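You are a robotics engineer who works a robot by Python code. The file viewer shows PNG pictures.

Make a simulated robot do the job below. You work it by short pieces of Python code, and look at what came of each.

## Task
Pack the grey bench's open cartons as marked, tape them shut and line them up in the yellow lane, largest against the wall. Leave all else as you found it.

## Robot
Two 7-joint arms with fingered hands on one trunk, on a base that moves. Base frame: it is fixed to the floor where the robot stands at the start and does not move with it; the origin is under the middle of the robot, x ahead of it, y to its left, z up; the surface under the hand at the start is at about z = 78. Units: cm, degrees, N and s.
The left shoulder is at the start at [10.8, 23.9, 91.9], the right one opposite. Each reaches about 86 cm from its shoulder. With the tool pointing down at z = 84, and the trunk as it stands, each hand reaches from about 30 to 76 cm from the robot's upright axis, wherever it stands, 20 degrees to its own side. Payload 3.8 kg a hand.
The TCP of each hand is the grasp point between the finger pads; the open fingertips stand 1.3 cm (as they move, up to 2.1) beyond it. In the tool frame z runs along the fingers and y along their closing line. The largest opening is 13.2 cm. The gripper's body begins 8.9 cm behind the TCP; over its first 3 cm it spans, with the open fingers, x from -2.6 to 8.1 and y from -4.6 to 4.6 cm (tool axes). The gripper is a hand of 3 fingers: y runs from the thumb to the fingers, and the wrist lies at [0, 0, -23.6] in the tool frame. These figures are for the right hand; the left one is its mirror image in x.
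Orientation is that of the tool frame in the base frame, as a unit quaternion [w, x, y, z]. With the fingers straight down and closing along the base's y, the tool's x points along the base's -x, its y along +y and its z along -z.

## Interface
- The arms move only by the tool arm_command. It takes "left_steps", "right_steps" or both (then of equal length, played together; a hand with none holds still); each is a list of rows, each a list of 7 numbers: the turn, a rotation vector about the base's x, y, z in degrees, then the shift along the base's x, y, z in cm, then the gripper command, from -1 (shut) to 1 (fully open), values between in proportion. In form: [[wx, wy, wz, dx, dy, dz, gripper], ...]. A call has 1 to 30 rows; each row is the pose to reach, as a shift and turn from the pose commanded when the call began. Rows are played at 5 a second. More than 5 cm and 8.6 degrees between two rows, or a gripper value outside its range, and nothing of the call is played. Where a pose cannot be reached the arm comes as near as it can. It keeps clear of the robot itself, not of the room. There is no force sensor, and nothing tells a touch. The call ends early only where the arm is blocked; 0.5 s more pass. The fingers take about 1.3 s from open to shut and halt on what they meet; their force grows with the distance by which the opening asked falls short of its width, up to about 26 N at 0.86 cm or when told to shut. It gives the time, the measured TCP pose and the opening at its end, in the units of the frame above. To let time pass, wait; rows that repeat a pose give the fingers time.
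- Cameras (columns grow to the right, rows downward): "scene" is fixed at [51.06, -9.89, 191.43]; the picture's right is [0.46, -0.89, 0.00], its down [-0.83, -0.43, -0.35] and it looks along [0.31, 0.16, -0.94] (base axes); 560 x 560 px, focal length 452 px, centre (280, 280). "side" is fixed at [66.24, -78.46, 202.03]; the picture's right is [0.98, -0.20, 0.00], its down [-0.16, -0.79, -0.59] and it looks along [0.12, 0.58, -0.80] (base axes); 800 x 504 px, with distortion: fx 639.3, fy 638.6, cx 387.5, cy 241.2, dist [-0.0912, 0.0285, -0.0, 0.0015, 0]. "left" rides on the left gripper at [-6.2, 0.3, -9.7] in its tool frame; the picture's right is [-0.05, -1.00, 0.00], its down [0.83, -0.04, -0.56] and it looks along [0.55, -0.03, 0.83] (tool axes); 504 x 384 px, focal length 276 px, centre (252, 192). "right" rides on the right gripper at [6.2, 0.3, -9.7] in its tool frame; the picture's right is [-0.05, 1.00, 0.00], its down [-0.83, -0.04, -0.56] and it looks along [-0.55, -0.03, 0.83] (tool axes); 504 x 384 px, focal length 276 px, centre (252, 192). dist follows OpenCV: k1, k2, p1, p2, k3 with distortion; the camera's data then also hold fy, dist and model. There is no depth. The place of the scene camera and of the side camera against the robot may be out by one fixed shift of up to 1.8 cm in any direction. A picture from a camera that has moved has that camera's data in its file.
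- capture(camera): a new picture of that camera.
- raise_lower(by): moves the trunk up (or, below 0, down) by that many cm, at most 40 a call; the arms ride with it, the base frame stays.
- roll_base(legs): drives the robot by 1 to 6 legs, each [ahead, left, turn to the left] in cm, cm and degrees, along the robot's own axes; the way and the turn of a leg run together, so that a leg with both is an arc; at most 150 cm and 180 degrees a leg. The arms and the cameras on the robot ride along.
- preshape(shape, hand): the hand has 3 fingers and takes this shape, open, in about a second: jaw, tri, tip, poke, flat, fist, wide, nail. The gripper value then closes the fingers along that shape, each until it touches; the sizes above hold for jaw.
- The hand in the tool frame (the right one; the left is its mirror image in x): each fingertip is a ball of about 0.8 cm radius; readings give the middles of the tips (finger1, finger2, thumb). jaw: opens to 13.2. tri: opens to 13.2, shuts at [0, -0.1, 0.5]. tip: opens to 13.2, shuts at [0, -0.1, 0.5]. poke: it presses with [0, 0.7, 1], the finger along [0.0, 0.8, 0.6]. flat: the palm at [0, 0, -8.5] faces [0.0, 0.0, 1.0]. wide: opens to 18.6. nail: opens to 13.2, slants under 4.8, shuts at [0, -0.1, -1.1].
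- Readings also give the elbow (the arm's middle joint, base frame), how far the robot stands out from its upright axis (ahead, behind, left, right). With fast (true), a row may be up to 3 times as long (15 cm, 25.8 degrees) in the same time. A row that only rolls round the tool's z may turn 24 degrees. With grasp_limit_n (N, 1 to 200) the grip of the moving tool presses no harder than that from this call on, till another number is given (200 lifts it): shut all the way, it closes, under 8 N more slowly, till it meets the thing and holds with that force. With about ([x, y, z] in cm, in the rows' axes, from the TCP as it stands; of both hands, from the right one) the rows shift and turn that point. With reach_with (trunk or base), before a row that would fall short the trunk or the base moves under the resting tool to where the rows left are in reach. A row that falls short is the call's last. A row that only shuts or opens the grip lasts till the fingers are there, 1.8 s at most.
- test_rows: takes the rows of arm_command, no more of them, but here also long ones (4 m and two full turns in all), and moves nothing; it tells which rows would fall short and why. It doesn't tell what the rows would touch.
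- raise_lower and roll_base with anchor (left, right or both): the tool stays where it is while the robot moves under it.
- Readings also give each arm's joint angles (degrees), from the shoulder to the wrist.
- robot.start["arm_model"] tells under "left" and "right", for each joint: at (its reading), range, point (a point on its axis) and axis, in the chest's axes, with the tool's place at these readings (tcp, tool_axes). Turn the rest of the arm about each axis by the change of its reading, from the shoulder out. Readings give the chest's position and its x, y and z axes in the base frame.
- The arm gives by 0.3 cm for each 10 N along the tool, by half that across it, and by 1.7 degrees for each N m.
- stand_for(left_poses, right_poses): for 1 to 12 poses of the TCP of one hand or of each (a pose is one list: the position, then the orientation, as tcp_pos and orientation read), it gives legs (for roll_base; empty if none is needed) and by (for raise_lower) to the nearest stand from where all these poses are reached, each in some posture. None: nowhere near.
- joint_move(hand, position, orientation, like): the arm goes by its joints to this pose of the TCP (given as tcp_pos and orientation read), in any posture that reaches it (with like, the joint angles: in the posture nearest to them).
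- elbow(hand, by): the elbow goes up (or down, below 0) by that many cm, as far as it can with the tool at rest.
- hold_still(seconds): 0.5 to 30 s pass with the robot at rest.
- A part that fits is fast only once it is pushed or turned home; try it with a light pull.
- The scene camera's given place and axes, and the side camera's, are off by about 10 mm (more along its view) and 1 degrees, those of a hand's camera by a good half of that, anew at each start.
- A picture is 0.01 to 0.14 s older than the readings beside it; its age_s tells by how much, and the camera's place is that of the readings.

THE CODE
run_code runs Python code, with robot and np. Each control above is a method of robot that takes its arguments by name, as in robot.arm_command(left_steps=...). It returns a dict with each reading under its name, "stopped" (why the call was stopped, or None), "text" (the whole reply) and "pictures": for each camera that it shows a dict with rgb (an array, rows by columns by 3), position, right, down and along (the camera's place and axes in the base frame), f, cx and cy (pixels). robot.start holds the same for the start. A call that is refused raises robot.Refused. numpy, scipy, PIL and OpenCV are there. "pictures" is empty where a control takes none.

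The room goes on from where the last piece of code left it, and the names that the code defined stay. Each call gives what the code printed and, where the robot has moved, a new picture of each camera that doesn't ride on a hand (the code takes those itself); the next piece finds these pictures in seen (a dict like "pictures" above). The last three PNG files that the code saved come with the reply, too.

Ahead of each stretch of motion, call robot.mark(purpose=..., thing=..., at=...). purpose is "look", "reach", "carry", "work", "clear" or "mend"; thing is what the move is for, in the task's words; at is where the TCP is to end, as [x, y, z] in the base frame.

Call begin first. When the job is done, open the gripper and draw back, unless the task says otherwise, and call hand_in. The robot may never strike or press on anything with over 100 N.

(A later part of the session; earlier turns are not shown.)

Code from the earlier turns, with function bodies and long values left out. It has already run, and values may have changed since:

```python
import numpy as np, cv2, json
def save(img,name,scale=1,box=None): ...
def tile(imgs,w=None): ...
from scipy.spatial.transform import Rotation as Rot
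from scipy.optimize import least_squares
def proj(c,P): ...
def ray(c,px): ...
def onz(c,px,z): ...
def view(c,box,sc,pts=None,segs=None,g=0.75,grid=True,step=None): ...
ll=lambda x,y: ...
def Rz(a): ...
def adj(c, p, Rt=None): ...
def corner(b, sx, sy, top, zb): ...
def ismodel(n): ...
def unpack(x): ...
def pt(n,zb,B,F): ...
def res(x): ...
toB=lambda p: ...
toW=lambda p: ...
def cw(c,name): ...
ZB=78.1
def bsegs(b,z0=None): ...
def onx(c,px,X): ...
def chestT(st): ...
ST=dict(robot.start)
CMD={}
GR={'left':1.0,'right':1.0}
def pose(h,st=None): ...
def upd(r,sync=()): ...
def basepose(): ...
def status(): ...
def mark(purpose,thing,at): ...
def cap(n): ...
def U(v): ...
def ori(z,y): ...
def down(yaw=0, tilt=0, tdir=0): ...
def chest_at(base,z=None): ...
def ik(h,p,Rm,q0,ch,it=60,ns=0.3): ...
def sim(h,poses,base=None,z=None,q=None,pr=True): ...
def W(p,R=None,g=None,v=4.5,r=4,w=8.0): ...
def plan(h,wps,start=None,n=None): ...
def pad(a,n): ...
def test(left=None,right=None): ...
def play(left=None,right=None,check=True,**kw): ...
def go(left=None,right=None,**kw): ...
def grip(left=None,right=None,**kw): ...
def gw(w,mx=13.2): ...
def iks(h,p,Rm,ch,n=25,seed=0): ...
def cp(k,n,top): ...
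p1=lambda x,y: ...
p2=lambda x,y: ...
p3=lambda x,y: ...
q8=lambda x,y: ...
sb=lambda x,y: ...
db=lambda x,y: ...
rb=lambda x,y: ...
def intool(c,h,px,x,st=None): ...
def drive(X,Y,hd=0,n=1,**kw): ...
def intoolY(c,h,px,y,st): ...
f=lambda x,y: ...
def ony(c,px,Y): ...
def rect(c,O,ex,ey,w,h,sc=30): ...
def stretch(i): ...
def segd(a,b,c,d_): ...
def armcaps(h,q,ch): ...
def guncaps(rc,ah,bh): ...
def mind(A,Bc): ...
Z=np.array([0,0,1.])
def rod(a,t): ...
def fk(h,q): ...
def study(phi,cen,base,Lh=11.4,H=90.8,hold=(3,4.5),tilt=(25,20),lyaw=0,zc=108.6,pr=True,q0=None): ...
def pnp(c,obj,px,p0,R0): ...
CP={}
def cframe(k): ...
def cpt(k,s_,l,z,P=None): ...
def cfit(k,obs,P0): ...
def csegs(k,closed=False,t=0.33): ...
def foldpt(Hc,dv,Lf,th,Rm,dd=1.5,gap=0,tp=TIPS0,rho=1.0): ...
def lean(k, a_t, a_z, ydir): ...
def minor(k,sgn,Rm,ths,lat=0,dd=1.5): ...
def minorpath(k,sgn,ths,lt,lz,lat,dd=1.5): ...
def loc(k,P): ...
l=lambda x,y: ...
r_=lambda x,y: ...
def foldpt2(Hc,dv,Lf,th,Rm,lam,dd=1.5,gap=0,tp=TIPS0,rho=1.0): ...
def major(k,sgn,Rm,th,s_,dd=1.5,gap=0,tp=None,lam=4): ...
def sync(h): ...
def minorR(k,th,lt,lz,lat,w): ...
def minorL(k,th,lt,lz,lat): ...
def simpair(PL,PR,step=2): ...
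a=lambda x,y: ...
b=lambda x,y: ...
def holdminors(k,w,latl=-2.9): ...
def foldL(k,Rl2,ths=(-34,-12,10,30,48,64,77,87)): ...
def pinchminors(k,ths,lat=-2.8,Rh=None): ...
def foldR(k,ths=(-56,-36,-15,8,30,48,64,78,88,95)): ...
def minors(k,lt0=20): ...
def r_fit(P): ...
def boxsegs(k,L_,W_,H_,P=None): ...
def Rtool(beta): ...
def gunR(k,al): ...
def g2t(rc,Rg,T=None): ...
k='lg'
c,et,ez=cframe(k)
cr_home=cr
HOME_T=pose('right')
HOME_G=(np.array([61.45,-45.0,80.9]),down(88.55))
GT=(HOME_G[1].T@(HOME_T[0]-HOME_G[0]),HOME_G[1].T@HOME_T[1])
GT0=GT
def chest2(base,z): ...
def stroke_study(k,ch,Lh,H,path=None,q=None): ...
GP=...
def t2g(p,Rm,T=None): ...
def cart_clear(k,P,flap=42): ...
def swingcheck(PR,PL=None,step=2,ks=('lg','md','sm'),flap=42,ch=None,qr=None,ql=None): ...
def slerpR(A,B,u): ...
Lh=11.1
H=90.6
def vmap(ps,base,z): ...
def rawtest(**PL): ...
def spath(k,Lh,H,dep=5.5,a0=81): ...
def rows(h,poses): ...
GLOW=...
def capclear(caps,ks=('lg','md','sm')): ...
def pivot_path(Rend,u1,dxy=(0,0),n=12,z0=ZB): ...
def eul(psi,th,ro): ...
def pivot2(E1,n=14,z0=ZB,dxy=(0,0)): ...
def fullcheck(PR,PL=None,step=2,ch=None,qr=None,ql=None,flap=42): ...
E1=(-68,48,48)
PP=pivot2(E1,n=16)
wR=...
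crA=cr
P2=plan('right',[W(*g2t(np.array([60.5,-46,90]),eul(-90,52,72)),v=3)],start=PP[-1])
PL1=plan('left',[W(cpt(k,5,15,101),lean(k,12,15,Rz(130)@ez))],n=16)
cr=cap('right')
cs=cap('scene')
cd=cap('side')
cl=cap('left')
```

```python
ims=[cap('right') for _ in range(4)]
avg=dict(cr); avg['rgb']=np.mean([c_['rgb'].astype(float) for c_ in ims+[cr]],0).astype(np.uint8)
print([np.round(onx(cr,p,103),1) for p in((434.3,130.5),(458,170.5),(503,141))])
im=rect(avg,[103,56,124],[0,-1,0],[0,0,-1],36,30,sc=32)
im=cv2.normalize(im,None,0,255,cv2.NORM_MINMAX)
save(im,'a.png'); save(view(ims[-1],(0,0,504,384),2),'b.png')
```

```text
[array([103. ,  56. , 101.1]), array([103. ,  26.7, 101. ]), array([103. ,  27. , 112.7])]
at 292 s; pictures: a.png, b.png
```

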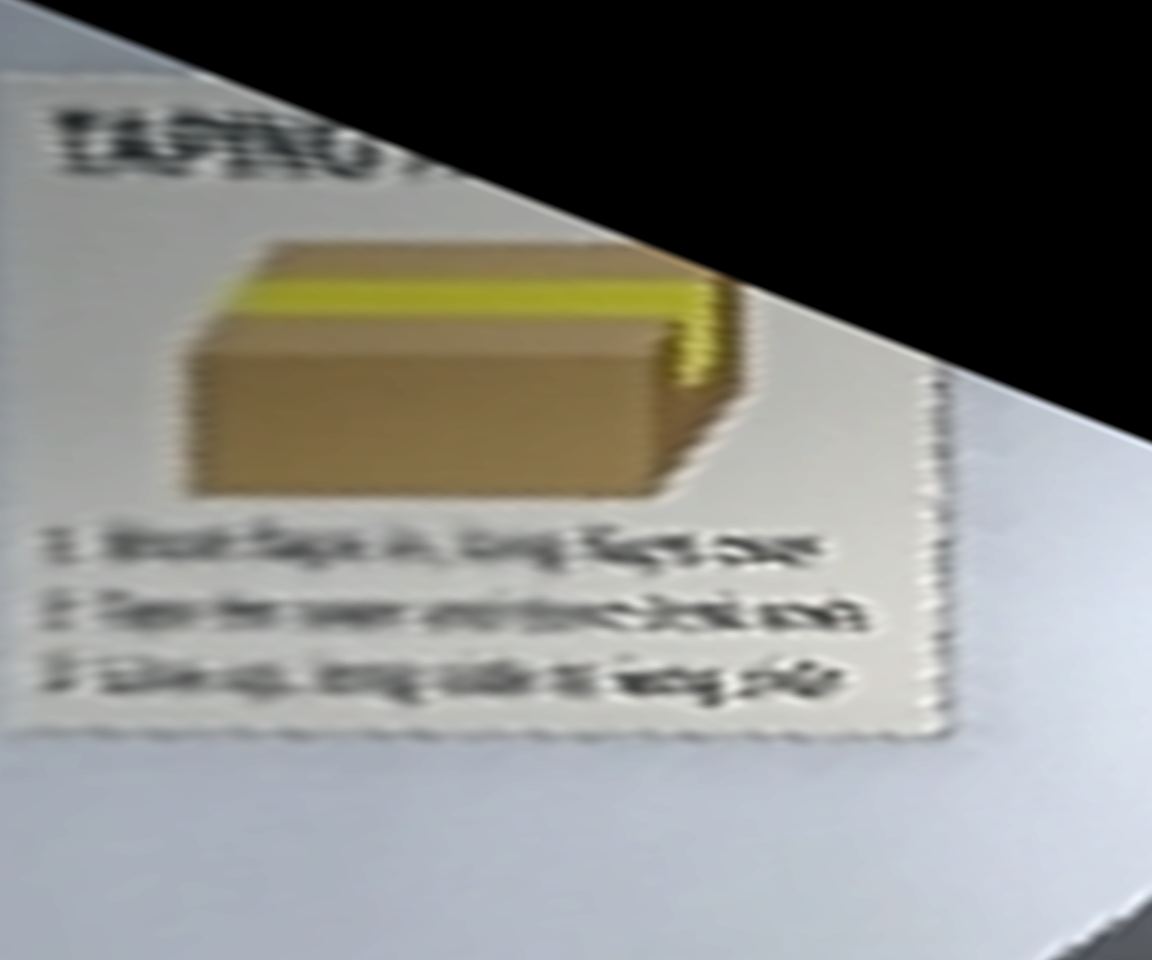

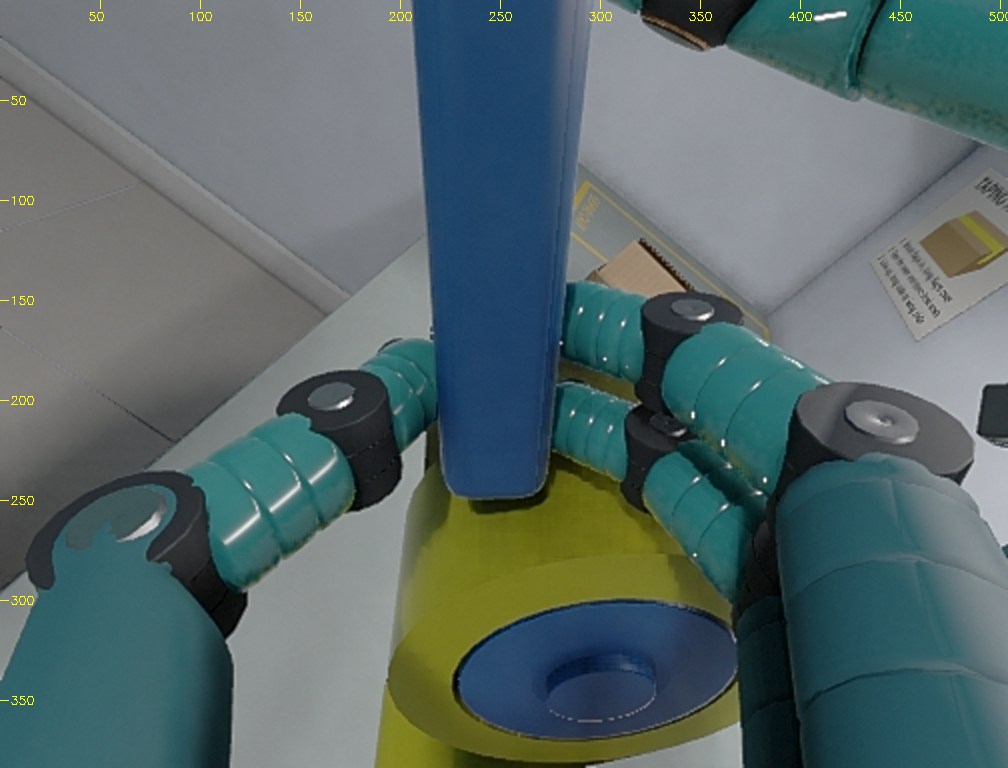

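```python
from scipy.ndimage import map_coordinates, gaussian_filter
def toolcam(c,tp):
    p,Rm=tp; d=dict(c); d['position']=Rm.T@(np.array(c['position'])-p)
    for k_ in('right','down','along'): d[k_]=Rm.T@np.array(c[k_])
    return d
TC=toolcam(cr_home,HOME_T)
GM=dict(ha=10.5,hb=5.9,hr=3.8,b0=3.55,hw=1.08,tw=0.0)
def gcont(GM):
    t=np.radians(np.arange(0,360,6)); hub=np.c_[GM['ha']+GM['hr']*np.cos(t),GM['hb']+GM['hr']*np.sin(t),np.full(len(t),-2.5)]
    a=np.linspace(20.3,25,14)
    e1=np.c_[a,GM['b0']-GM['hw']+GM['tw']*(a-19),np.full(len(a),-0.95)]; e2=np.c_[a,GM['b0']+GM['hw']+GM['tw']*(a-19),np.full(len(a),-0.95)]
    return hub,e1,e2
def g_in_tool(P,T): return (P-T[0])@T[1]
def gedges(rgb,T,GM,rad):
    im=gaussian_filter(rgb.astype(float),(0.8,0.8,0)); sm=im.sum(2)+30
    f1=(im[...,2]-(im[...,0]+im[...,1])/2)/sm; f2=(im[...,2]-im[...,1])/sm
    out=[]
    for j,P in enumerate(gcont(GM)):
        px=proj(TC,g_in_tool(P,T)); tg=np.gradient(px,axis=0); nr=np.c_[tg[:,1],-tg[:,0]]; nr/=np.linalg.norm(nr,axis=1)[:,None]
        ref=px-px.mean(0) if j==0 else np.tile([(-1,1)[j-1],0],(len(px),1)); nr*=np.sign((nr*ref).sum(1))[:,None]
        ss=np.arange(-rad,rad+.01,0.5)
        for i in range(len(px)):
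            Q=px[i]+ss[:,None]*nr[i]
            if Q[:,1].min()<1 or Q[:,1].max()>383 or (j==0 and px[i,0]>356): continue
            v=map_coordinates(f1 if j==0 else f2,[Q[:,1]-.5,Q[:,0]-.5],order=1); g_=-np.gradient(v); m=g_.argmax()
            if g_[m]>(0.012 if j==0 else 0.006): out.append((j,i,Q[m],nr[i]))
    return out
def gres(E,T,GM):
    PX=[proj(TC,g_in_tool(P,T)) for P in gcont(GM)]
    return np.array([(PX[j][i]-q)@n for j,i,q,n in E])
for rad in(12,6,3):
    E=gedges(cr_home['rgb'],GT0,GM,rad); ks=list(GM)
    so=least_squares(lambda v:gres(E,GT0,dict(zip(ks,v))),[GM[k_] for k_ in ks],loss='soft_l1',f_scale=0.5); GM=dict(zip(ks,so.x))
print(GM,len(E),np.std(so.fun))
def Tof(v):
    dR=Rot.from_rotvec(v[:3],degrees=True).as_matrix(); tR=GT0[1]@dR; pc=np.array([0,0,0.45])
    return (GT0[0]+GT0[1]@(pc+v[3:6])-tR@pc, tR)
GV=np.zeros(6)
def gfit(c,setT=True,v0=None):
    global GT,GV
    v=(GV if v0 is None else v0).copy()
    for rad in(22,12,6,3):
        E=gedges(c['rgb'],Tof(v),GM,rad)
        so=least_squares(lambda v:np.r_[gres(E,Tof(v),GM),v[3:]*np.array([3,8,3])],v,loss='soft_l1',f_scale=0.7); v=so.x
    T=Tof(v); print('gun slip',np.round(v,2),'n',len(E),'rms %.2f'%np.std(so.fun),'roller in tool',g_in_tool(np.zeros(3),T))
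    if setT: GT=T; GV=v
    return T
def gview(c,T=None,sc=1.5):
    T=T or GT; d=dict(TC); d['rgb']=c['rgb']
    return view(d,(0,0,504,384),sc,segs=[(a,b) for P in gcont(GM) for a,b in zip(g_in_tool(P,T)[:-1:2],g_in_tool(P,T)[1::2])])
def gsegs(T=None):
    rc,Rg=t2g(*pose('right'),T); t=np.radians(np.arange(0,361,30)); S=[]
    for a,b,r,ns in((0,0,1.2,(-2.5,2.45)),(GM['ha'],GM['hb'],5.45,(-2.5,2.4))):
        for n in ns:
            P=rc+np.c_[a+r*np.cos(t),b+r*np.sin(t),np.full(len(t),n)]@Rg.T; S+=list(zip(P[:-1],P[1:]))
    S.append((rc+Rg@[1.16,2.52,-2.4],rc+Rg@[1.16,2.52,2.4])); S.append((rc+Rg@[17,3.55,-1.3],rc+Rg@[29.5,3.55,-1.3]))
    return S
gfit(crA,False); gfit(cr)
save(gview(cr,sc=2),'a.png')
save(tile([view(cs,(315,325,415,445),6,segs=gsegs()),view(cd,(265,245,385,365),6,segs=gsegs())]),'b.png')
save(view(cl,(0,0,200,200),4,segs=gsegs()),'c.png')
```

```text
{'ha': np.float64(10.868730430873363), 'hb': np.float64(6.174013123275206), 'hr': np.float64(3.6738357678995874), 'b0': np.float64(3.525433553210951), 'hw': np.float64(1.089580499346012), 'tw': np.float64(0.006447188951893521)} 58 0.44771523895825377
gun slip [ 0.74 -0.81  0.01 -0.01  0.02  0.04] n 60 rms 0.33 roller in tool [-18.77  -3.56   0.67]
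gun slip [-2.1  -4.31 -3.74  0.01  0.03 -0.03] n 74 rms 0.49 roller in tool [-18.48  -4.81   1.69]
at 292 s; pictures: a.png, b.png, c.png
```

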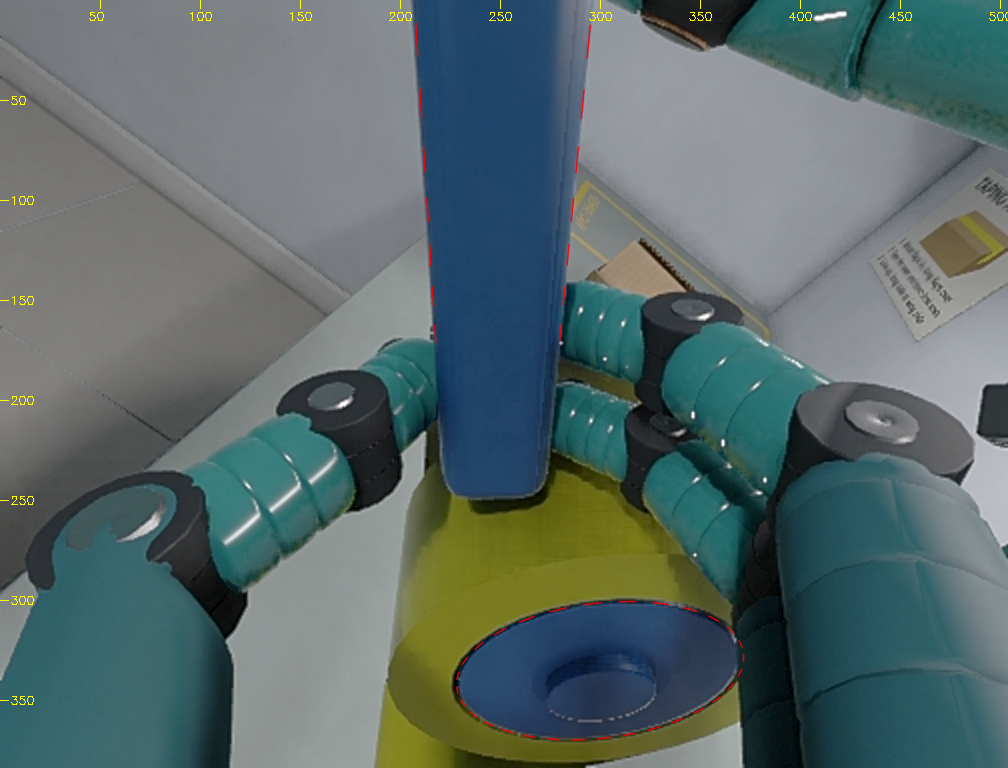

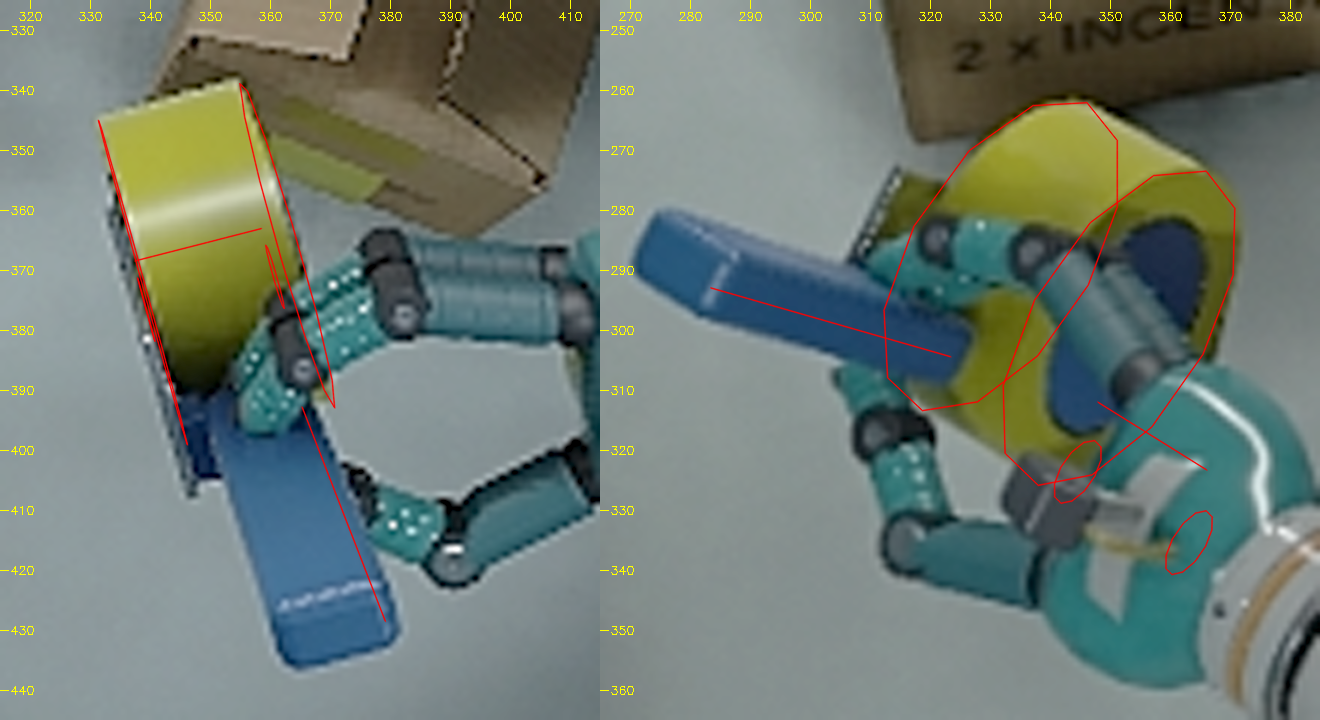

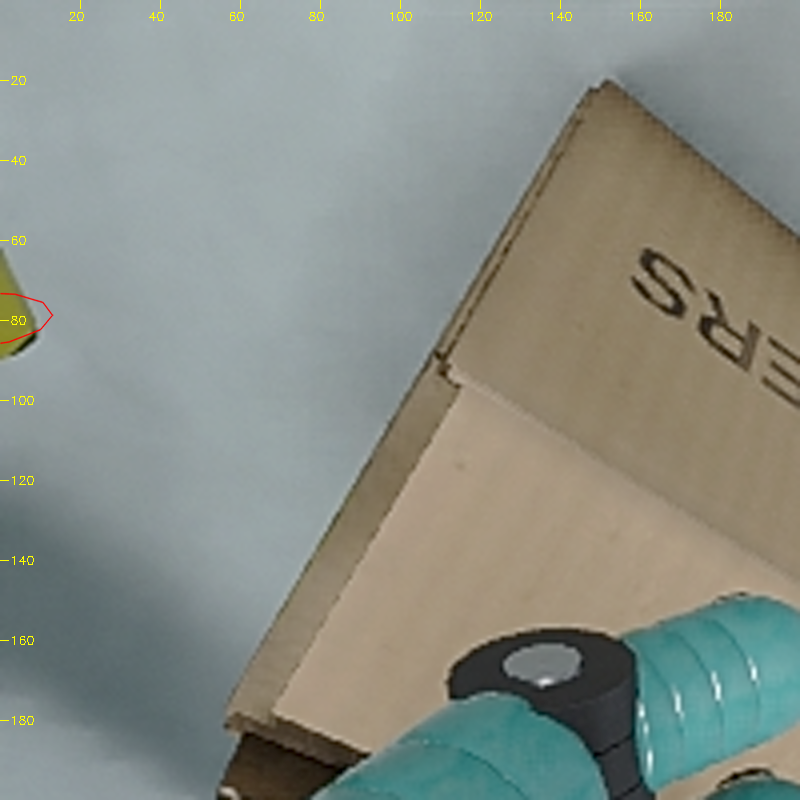

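```python
Rhold=lean(k,15,4.5,-ez)
wR=[W(*g2t(cpt(k,14.5,1.5,97.5),gunR(k,52)),r=3),W(*g2t(cpt(k,8,-6,98.5),gunR(k,52)),r=4),W(*g2t(cpt(k,-Lh-3.5,-5.5,97.5),gunR(k,70)),r=3),W(*g2t(cpt(k,-Lh-3.8,0,H-5.5),gunR(k,82)),v=4)]
PR=plan('right',wR); print(len(PR))
PL=[(*CMD['left'],GR['left'])]*5+plan('left',[W(cpt(k,7.5,0.3,99.5),Rhold,gw(3.8),r=1.5),W(cpt(k,7.5,0,96.5),v=2.5,r=0),W(cpt(k,7.5,0,91.5),v=1.6)])
print(len(PL)); fullcheck(PR,PL); print(test(left=PL,right=PR))
```

```text
19
17
0 [ 52. -45. 108.] rol [ 60. -45.  90.] tilt 82 gun-cart 5.1 top 118 arm 16.0 knuck L 7.3 knuck roll T 15.3 handle e 0.0 0.0 [ 78  65 -39 126 125 -32  16]
2 [ 53. -46. 111.] rol [ 61. -47.  94.] tilt 85 gun-cart 3.6 top 121 arm 19.2 knuck L 6.4 knuck roll T 16.3 cam e 0.0 0.0 [100  80 -65 137  87  -4  61]
4 [ 55. -47. 114.] rol [ 63. -49.  97.] tilt 89 gun-cart 2.1 top 124 arm 18.4 upper L 7.1 knuck roll T 13.9 fore e 0.0 0.0 [ 73  62 -25 144  52 -39  90]
6 [ 57. -52. 115.] rol [ 65. -54.  98.] tilt 90 gun-cart 1.4 top 125 arm 21.3 upper L 6.3 knuck roll T 17.2 fore e 0.0 0.0 [ 65  75 -17 142  63 -29  84]
8 [ 63. -57. 116.] rol [ 70. -59.  98.] tilt 90 gun-cart 2.6 top 125 arm 21.6 knuck L 4.2 knuck roll T 24.5 fore e 0.0 0.0 [ 64  85 -20 130 106 -16  45]
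10 [ 71. -59. 116.] rol [ 77. -61.  98.] tilt 90 gun-cart 2.1 top 126 arm 19.9 upper L 5.4 fore handle T 29.7 fore e 0.0 0.0 [ 65  71 -14 112 115 -33  32]
12 [ 78. -62. 116.] rol [ 83. -63.  98.] tilt 90 gun-cart 1.7 top 127 arm 18.2 upper L 10.1 fore handle T 30.2 fore e 0.0 0.0 [ 73  61 -12  91 117 -48  24]
14 [ 85. -63. 115.] rol [ 88. -64.  96.] tilt 90 gun-cart 2.2 top 126 arm 19.0 upper L 17.5 wrist knuck T 28.9 fore e 0.0 0.0 [ 82  52 -11  68 116 -60  17]
16 [ 89. -61. 109.] rol [ 89. -61.  90.] tilt 90 gun-cart 2.5 top 120 arm 15.6 knuck L 17.6 wrist knuck T 27.5 fore e 0.0 0.0 [ 82  44 -10  57 114 -62  13]
18 [ 91. -60. 104.] rol [ 90. -59.  85.] tilt 90 gun-cart 2.6 top 115 arm 9.3 knuck L 17.9 palm knuck T 26.3 fore e 0.0 0.0 [ 85  38  -8  44 112 -65   8]
(True, 'every row is in reach')
at 292 s; pictures: scene, side
```

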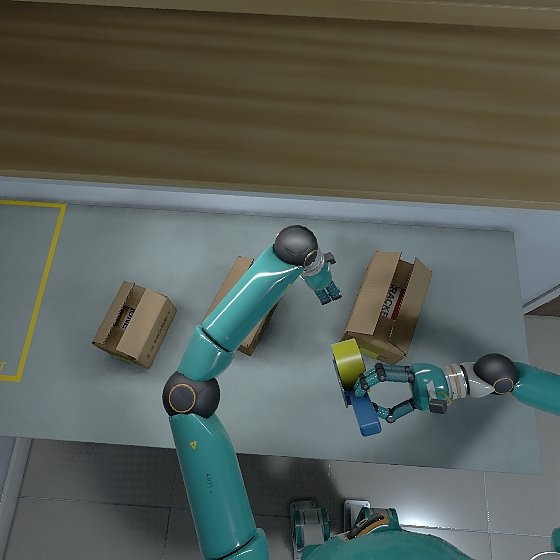

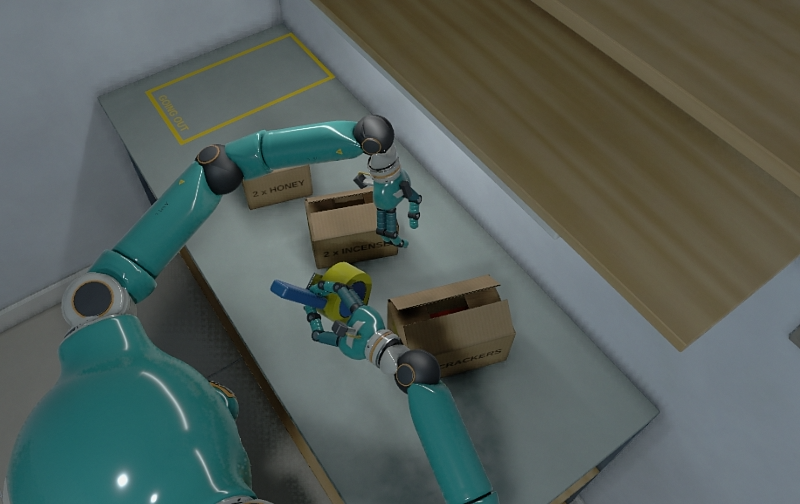

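```python
wR=[W(*g2t(cpt(k,16,-1.5,96),gunR(k,55)),r=3,v=3.8),W(*g2t(cpt(k,9,-8,98),gunR(k,55)),r=4,v=3.8),W(*g2t(cpt(k,-Lh-3.8,-7,97),gunR(k,70)),r=3),W(*g2t(cpt(k,-Lh-3.8,0,H-5.5),gunR(k,82)),v=3.5)]
PR=plan('right',wR); print(len(PR))
PL=[(*CMD['left'],GR['left'])]*9+plan('left',[W(cpt(k,7.5,0.3,99.5),Rhold,gw(3.8),r=1.5),W(cpt(k,7.5,0,96.5),v=2.5,r=0),W(cpt(k,7.5,0,91.5),v=1.6)])
print(min(cart_clear(k,t2g(*p[:2])[0]+GP@t2g(*p[:2])[1].T) for p in PR))
mark('carry','tape gun to the far end of the large carton',PR[-1][0])
play(left=PL,right=PR)
def look(box_s=(320,190,470,370),box_d=(370,190,560,390)):
    global cs,cd,cl,cr
    cr=cap('right'); cs=cap('scene'); cd=cap('side'); cl=cap('left'); status(); gfit(cr)
    rc,Rg=t2g(*pose('right')); c,et,ez=cframe(k)
    print('roller',loc(k,rc),'alpha %.1f'%np.degrees(np.arctan2(Rg[2,0],Rg[:,0]@et)),'axis',Rg[:,2]@et,Rg[2,2],'| left',loc(k,pose('left')[0]))
    save(tile([view(cs,box_s,4),view(cd,box_d,3.6)]),'a.png')
    save(view(cl,(0,0,504,384),2.2,segs=gsegs()),'b.png'); save(gview(cr),'c.png')
look()
```

```text
20
1.1404983576988672
Traceback (most recent call last):
  File "code93", line 6, in <module>
    play(left=PL,right=PR)
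    ~~~~^^^^^^^^^^^^^^^^^^
  File "code11", line 91, in play
    if not ok: raise RuntimeError('NOT MOVED: '+txt)
               ^^^^^^^^^^^^^^^^^^^^^^^^^^^^^^^^^^^^^
RuntimeError: NOT MOVED: right hand would fall short: row 4, 5, 6, 7 (row 4: joint 4 at its end (1 is at the shoulder); short by 0.5 cm and 2.0 degrees; another posture of the arm reaches the last pose; with reach_with the robot looks for a place from which the rows are in reach)
at 292 s; pictures: scene, side
```

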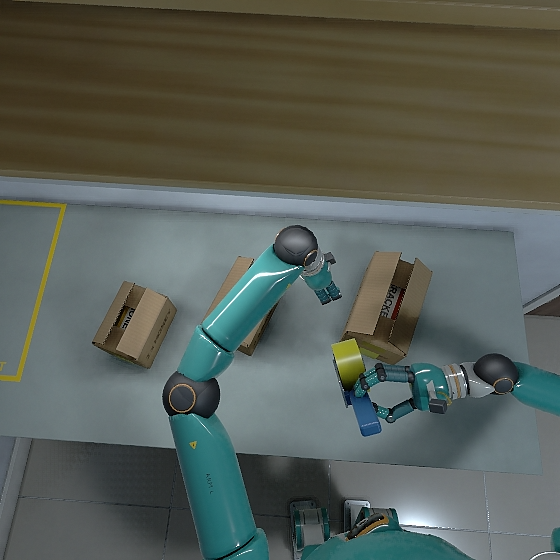

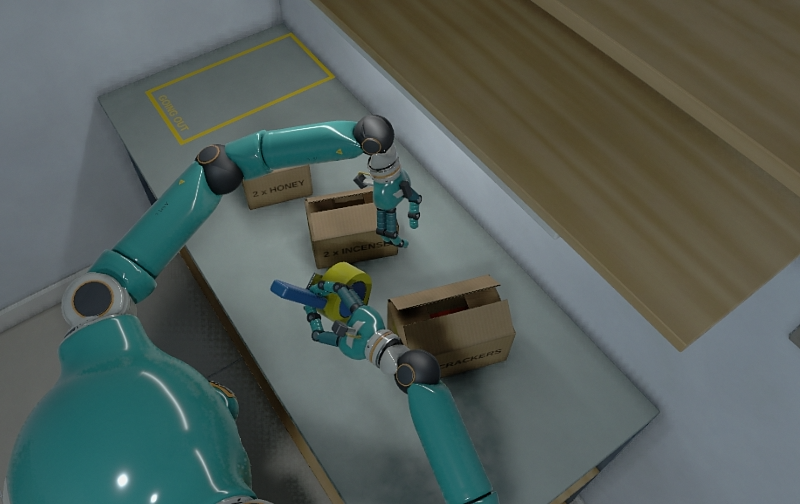

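```python
def look(box_s=(320,190,470,370),box_d=(370,190,560,390)):
    global cs,cd,cl,cr
    cr=cap('right'); cs=cap('scene'); cd=cap('side'); cl=cap('left'); status(); gfit(cr)
    rc,Rg=t2g(*pose('right')); c,et,ez=cframe(k)
    print('roller',loc(k,rc),'alpha %.1f'%np.degrees(np.arctan2(Rg[2,0],Rg[:,0]@et)),'axis %.3f %.3f'%(Rg[:,2]@et,Rg[2,2]),'| left',loc(k,pose('left')[0]))
    save(tile([view(cs,box_s,4),view(cd,box_d,3.6)]),'a.png')
    save(view(cl,(0,0,504,384),2.2,segs=gsegs()),'b.png'); save(gview(cr),'c.png')
wR=[W(*g2t(cpt(k,14.5,2.5,98.5),eul(-92,56,78)),r=3,v=3.8),W(*g2t(cpt(k,6,-5,99.3),eul(-98,56,86)),r=4,v=3.8),W(*g2t(cpt(k,-Lh-4,-7,98),gunR(k,68)),r=3),W(*g2t(cpt(k,-Lh-3.8,0,H-5.5),gunR(k,82)),v=3.5)]
PR=plan('right',wR); print(len(PR))
PL=[(*CMD['left'],GR['left'])]*9+plan('left',[W(cpt(k,7.5,0.3,99.5),Rhold,gw(3.8),r=1.5),W(cpt(k,7.5,0,96.5),v=2.5,r=0),W(cpt(k,7.5,0,91.5),v=1.6)])
cl_=min(cart_clear(k,t2g(*p[:2])[0]+GP@t2g(*p[:2])[1].T) for p in PR); print(cl_)
fullcheck(PR,PL,step=3)
assert cl_>1.8
mark('carry','tape gun to the far end of the large carton',PR[-1][0])
play(left=PL,right=PR)
look()
```

```text
17
1.9727115841525773
0 [ 53. -45. 109.] rol [ 60. -46.  91.] tilt 82 gun-cart 4.7 top 119 arm 16.5 knuck L 6.8 knuck roll T 16.1 handle e 0.0 0.0 [ 78  63 -37 123 127 -37  16]
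3 [ 57. -49. 116.] rol [ 65. -50.  99.] tilt 84 gun-cart 2.2 top 126 arm 23.3 upper L 6.4 knuck roll T 21.9 knuck e 0.0 0.0 [ 80  70 -27 122 124 -36  28]
6 [ 64. -57. 117.] rol [ 71. -58.  99.] tilt 88 gun-cart 2.9 top 127 arm 20.2 upper L 12.2 knuck roll T 28.3 knuck e 0.0 0.0 [ 65  72 -11 115 125 -40  24]
9 [ 76. -62. 117.] rol [ 81. -63.  98.] tilt 89 gun-cart 3.2 top 127 arm 18.5 upper L 17.7 knuck roll T 30.3 fore e 0.0 0.0 [ 72  62 -11  91 122 -52  20]
12 [ 86. -64. 114.] rol [ 89. -64.  95.] tilt 90 gun-cart 2.8 top 125 arm 18.7 upper L 20.1 knuck roll T 28.9 fore e 0.0 0.0 [ 81  52 -11  66 118 -60  15]
15 [ 90. -61. 106.] rol [ 90. -60.  87.] tilt 90 gun-cart 2.6 top 117 arm 11.4 knuck L 16.7 knuck knuck T 26.9 fore e 0.0 0.0 [ 83  41 -11  49 115 -63   9]
18 [ 91. -60. 104.] rol [ 90. -59.  85.] tilt 90 gun-cart 2.6 top 115 arm 9.3 knuck L 17.5 knuck knuck T 26.3 fore e 0.0 0.0 [ 85  38  -8  44 112 -65   8]
20 [ 91. -60. 104.] rol [ 90. -59.  85.] tilt 90 gun-cart 2.6 top 115 arm 9.3 knuck L 17.9 palm knuck T 26.1 fore e 0.0 0.0 [ 84  37  -5  44 109 -66   8]
t 297.6 base [ 13.38 -52.26   4.8 ] chest [ 16.86 -52.02 109.81] bow 24.1 stopped None
left [ 68.97 -52.18  92.01] z [ 0.23 -0.15 -0.96] y [-0.33 -0.94  0.07] w 3.62 err [-0.07 -0.1   0.51] [ 0.05 -0.38  0.24] 
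   q [114.2, 38.1, -73.0, 88.6, -95.1, 79.4, 143.0] elb [ 51.47 -21.47 113.22]
right [ 91.01 -60.04 104.36] z [ 0.36  0.93 -0.06] y [ 0.92 -0.34  0.2 ] w 1.76 err [-0.01 -0.13  0.12] [ 0.15  0.09 -0.08] 
   q [88.5, 46.4, -34.6, 43.2, 140.2, -57.0, -0.1] elb [ 52.75 -86.22 103.25]
gun slip [-1.99 -3.49 -4.18  0.13  0.03 -0.11] n 76 rms 0.27 roller in tool [-18.57  -4.96   1.51]
roller [-14.75  -0.26  85.11] alpha 82.6 axis -0.006 -0.012 | left [ 7.53 -0.12 92.01]
at 298 s; pictures: scene, side, a.png, b.png, c.png
```

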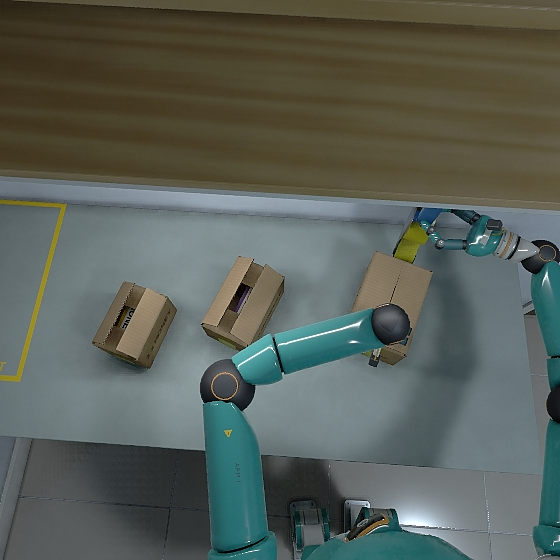

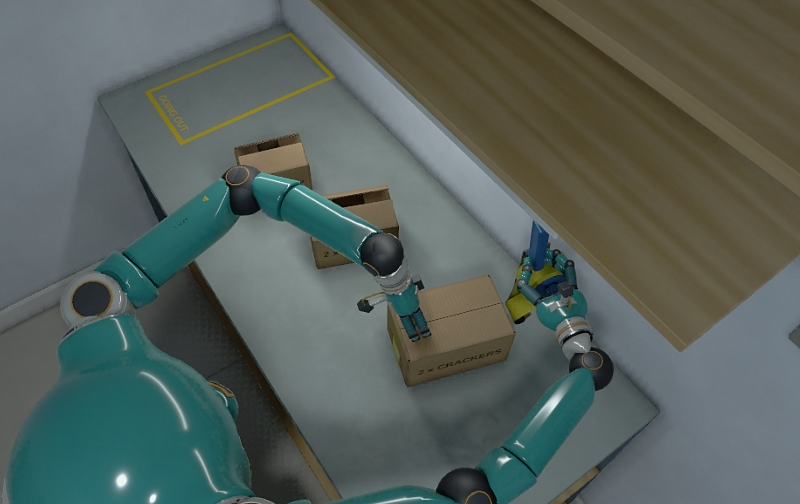

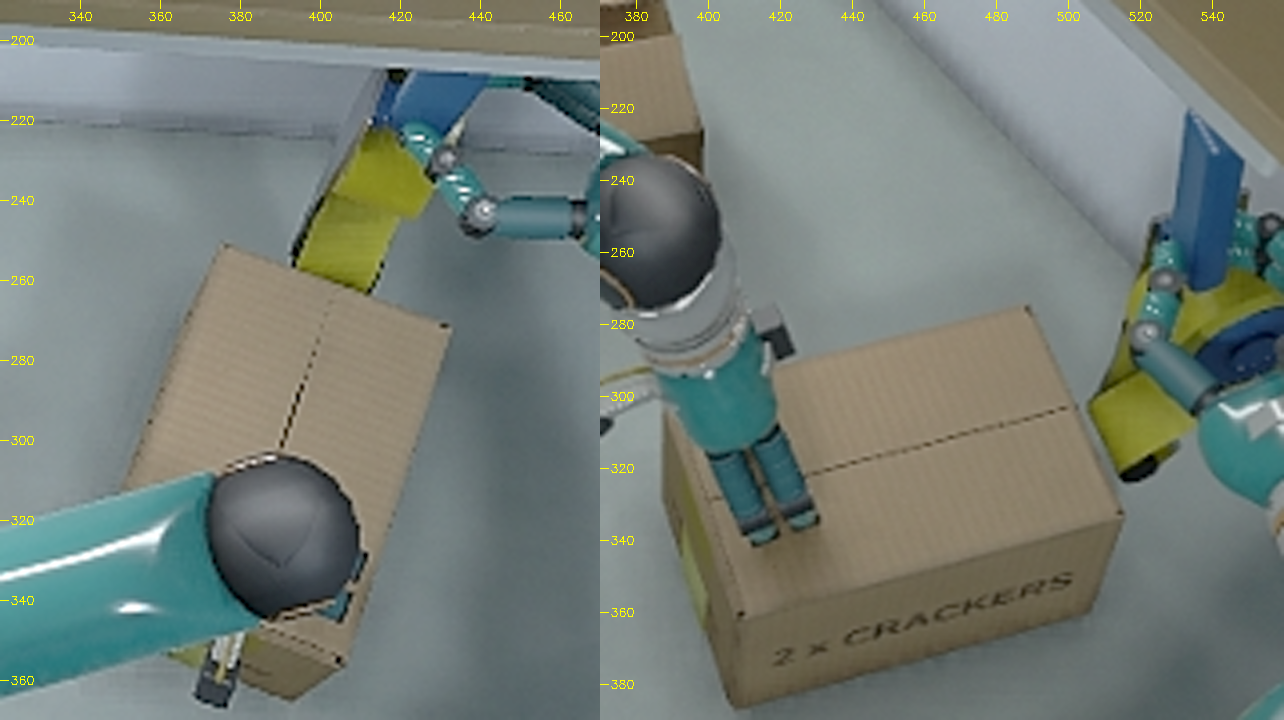

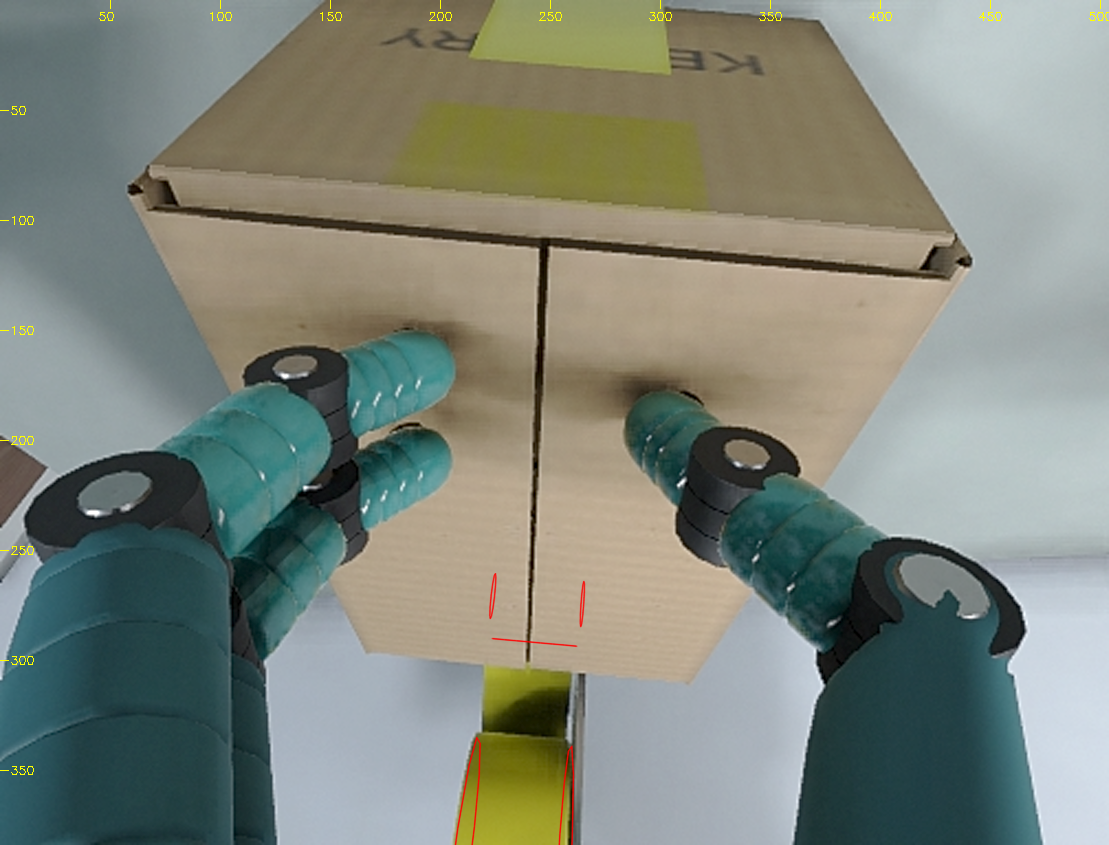

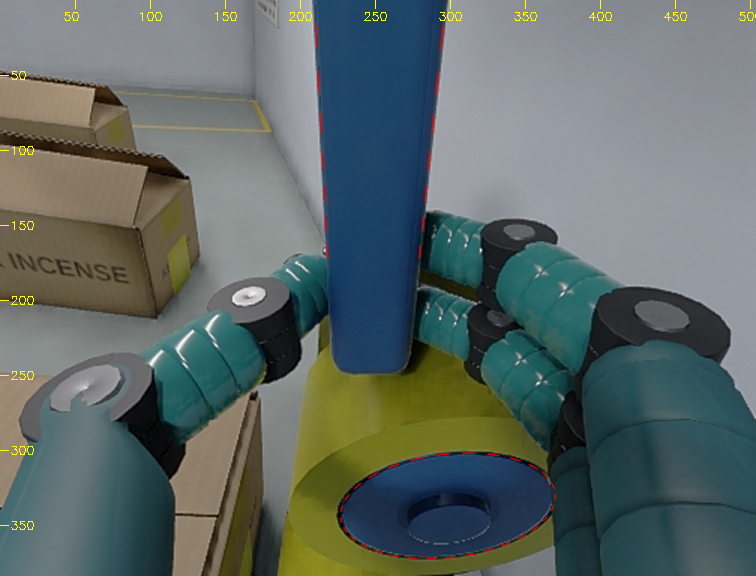

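```python
obs=[(cs,(-1,1,1),(376.0,250.7)),(cs,(-1,-1,1),(432.7,271.2)),(cs,(1,-1,1),(406.5,355.2)),(cs,(1,-1,0),(393.3,365.5)),
(cd,(-1,1,1),(489,274.8)),(cd,(-1,-1,1),(515.5,331.7)),(cd,(1,-1,1),(408.8,361.0)),(cd,(1,-1,0),(407,386.6)),(cd,(-1,-1,0),(506,359.7))]
so=least_squares(r_fit,[76.1,-54.6,-17.7,22.2,14.66,12.55]); print(so.x,so.fun)
print('left cam', [loc(k,onz(cl,p,90.5)) for p in((247,110),(239.5,303),(166,296),(313,310),(68,94),(432,126))])
print('left cam near wall top edge',[loc(k,onz(cl,p,90.2)) for p in((69,75),(432,105))])
print('near wall marks',[loc(k,ray(cl,p)[0]+ray(cl,p)[1]*((cpt(k,11.15,0,0)-ray(cl,p)[0])@et)/(ray(cl,p)[1]@et)) for p in((195,46),(315,56),(213,26),(305,34))])
print('right cam', [loc(k,onz(cr,p,90.5)) for p in((165,263),(143,344))],[loc(k,onz(cr,p,90.2)) for p in((173,265),(160,344))])
save(view(cd,(480,270,560,350),10,segs=gsegs()),'a.png')
```

```text
[ 76.14 -54.35 -18.22  22.09  14.18  12.36] [ 0.25 -0.07 -0.13 -0.28 -0.13  0.45  0.09 -0.29  0.08 -0.27 -0.    0.44  0.23 -0.09 -0.05  0.18 -0.41 -0.24]
left cam [array([11.18, -0.3 , 90.5 ]), array([-9.69, -0.32, 90.5 ]), array([-9.78, -7.37, 90.5 ]), array([-9.61,  6.63, 90.5 ]), array([11.2 , -7.11, 90.5 ]), array([11.19,  6.59, 90.5 ])]
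left cam near wall top edge [array([11.8 , -6.94, 90.2 ]), array([11.85,  6.33, 90.2 ])]
near wall marks [array([11.15, -3.42, 85.19]), array([11.15,  2.62, 85.19]), array([11.15, -3.01, 82.31]), array([11.15,  2.24, 82.38])]
right cam [array([-10.8 ,   6.59,  90.5 ]), array([-10.76,  -0.28,  90.5 ])] [array([-11.47,   6.66,  90.2 ]), array([-11.84,  -0.11,  90.2 ])]
at 298 s; pictures: a.png
```

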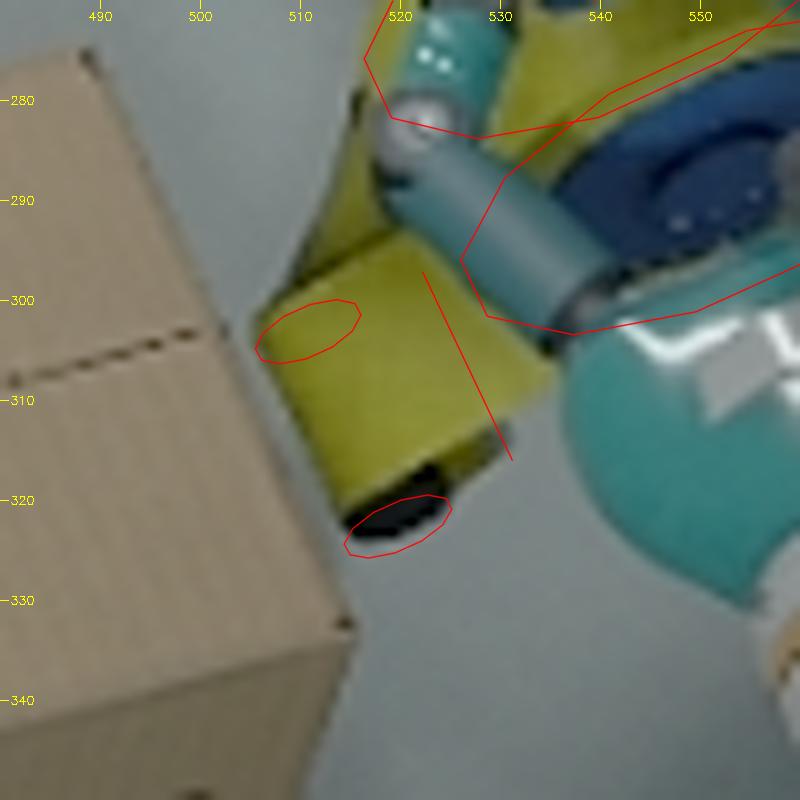

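```python
Lh=11.35; H=90.5
def G(s_,z,al,lat=-0.25,**kw): return W(*g2t(cpt(k,s_,lat,z),gunR(k,al)),-1,**kw)
wR=[G(-Lh,85.0,85,v=1.2)]
mark('work','tape on the far end of the large carton',wR[-1]['p'])
go(right=wR)
look(); print(ST['right_fingertips'])
save(view(cd,(470,260,560,350),9,segs=gsegs()),'c.png')
```

```text
t 299.2 base [ 13.38 -52.26   4.8 ] chest [ 16.86 -52.06 109.81] bow 24.1 stopped None
left [ 68.95 -52.27  92.18] z [ 0.23 -0.16 -0.96] y [-0.33 -0.94  0.07] w 3.78 err [-0.08 -0.19  0.68] [-0.22 -0.41  0.33] 
   q [114.2, 38.2, -72.9, 88.8, -95.0, 79.3, 143.2] elb [ 51.47 -21.47 113.22]
right [ 88.71 -59.47 104.16] z [ 0.35  0.93 -0.06] y [ 0.93 -0.34  0.16] w 1.77 err [ 0.22 -0.05 -0.02] [-0.12  0.09  0.16] 
   q [83.2, 50.0, -34.0, 55.6, 140.2, -51.4, 6.0] elb [ 51.34 -88.69 102.03]
gun slip [-1.6  -3.6  -0.68  0.21  0.03 -0.15] n 72 rms 0.31 roller in tool [-18.91  -3.82   1.64]
roller [-12.74  -0.21  84.82] alpha 81.5 axis -0.002 -0.001 | left [ 7.52 -0.21 92.18]
[[1.2, 1.41, 0.46], [-1.15, 1.48, 0.51], [0.04, -1.72, 0.4]]
at 299 s; pictures: scene, side, a.png, b.png, c.png
```

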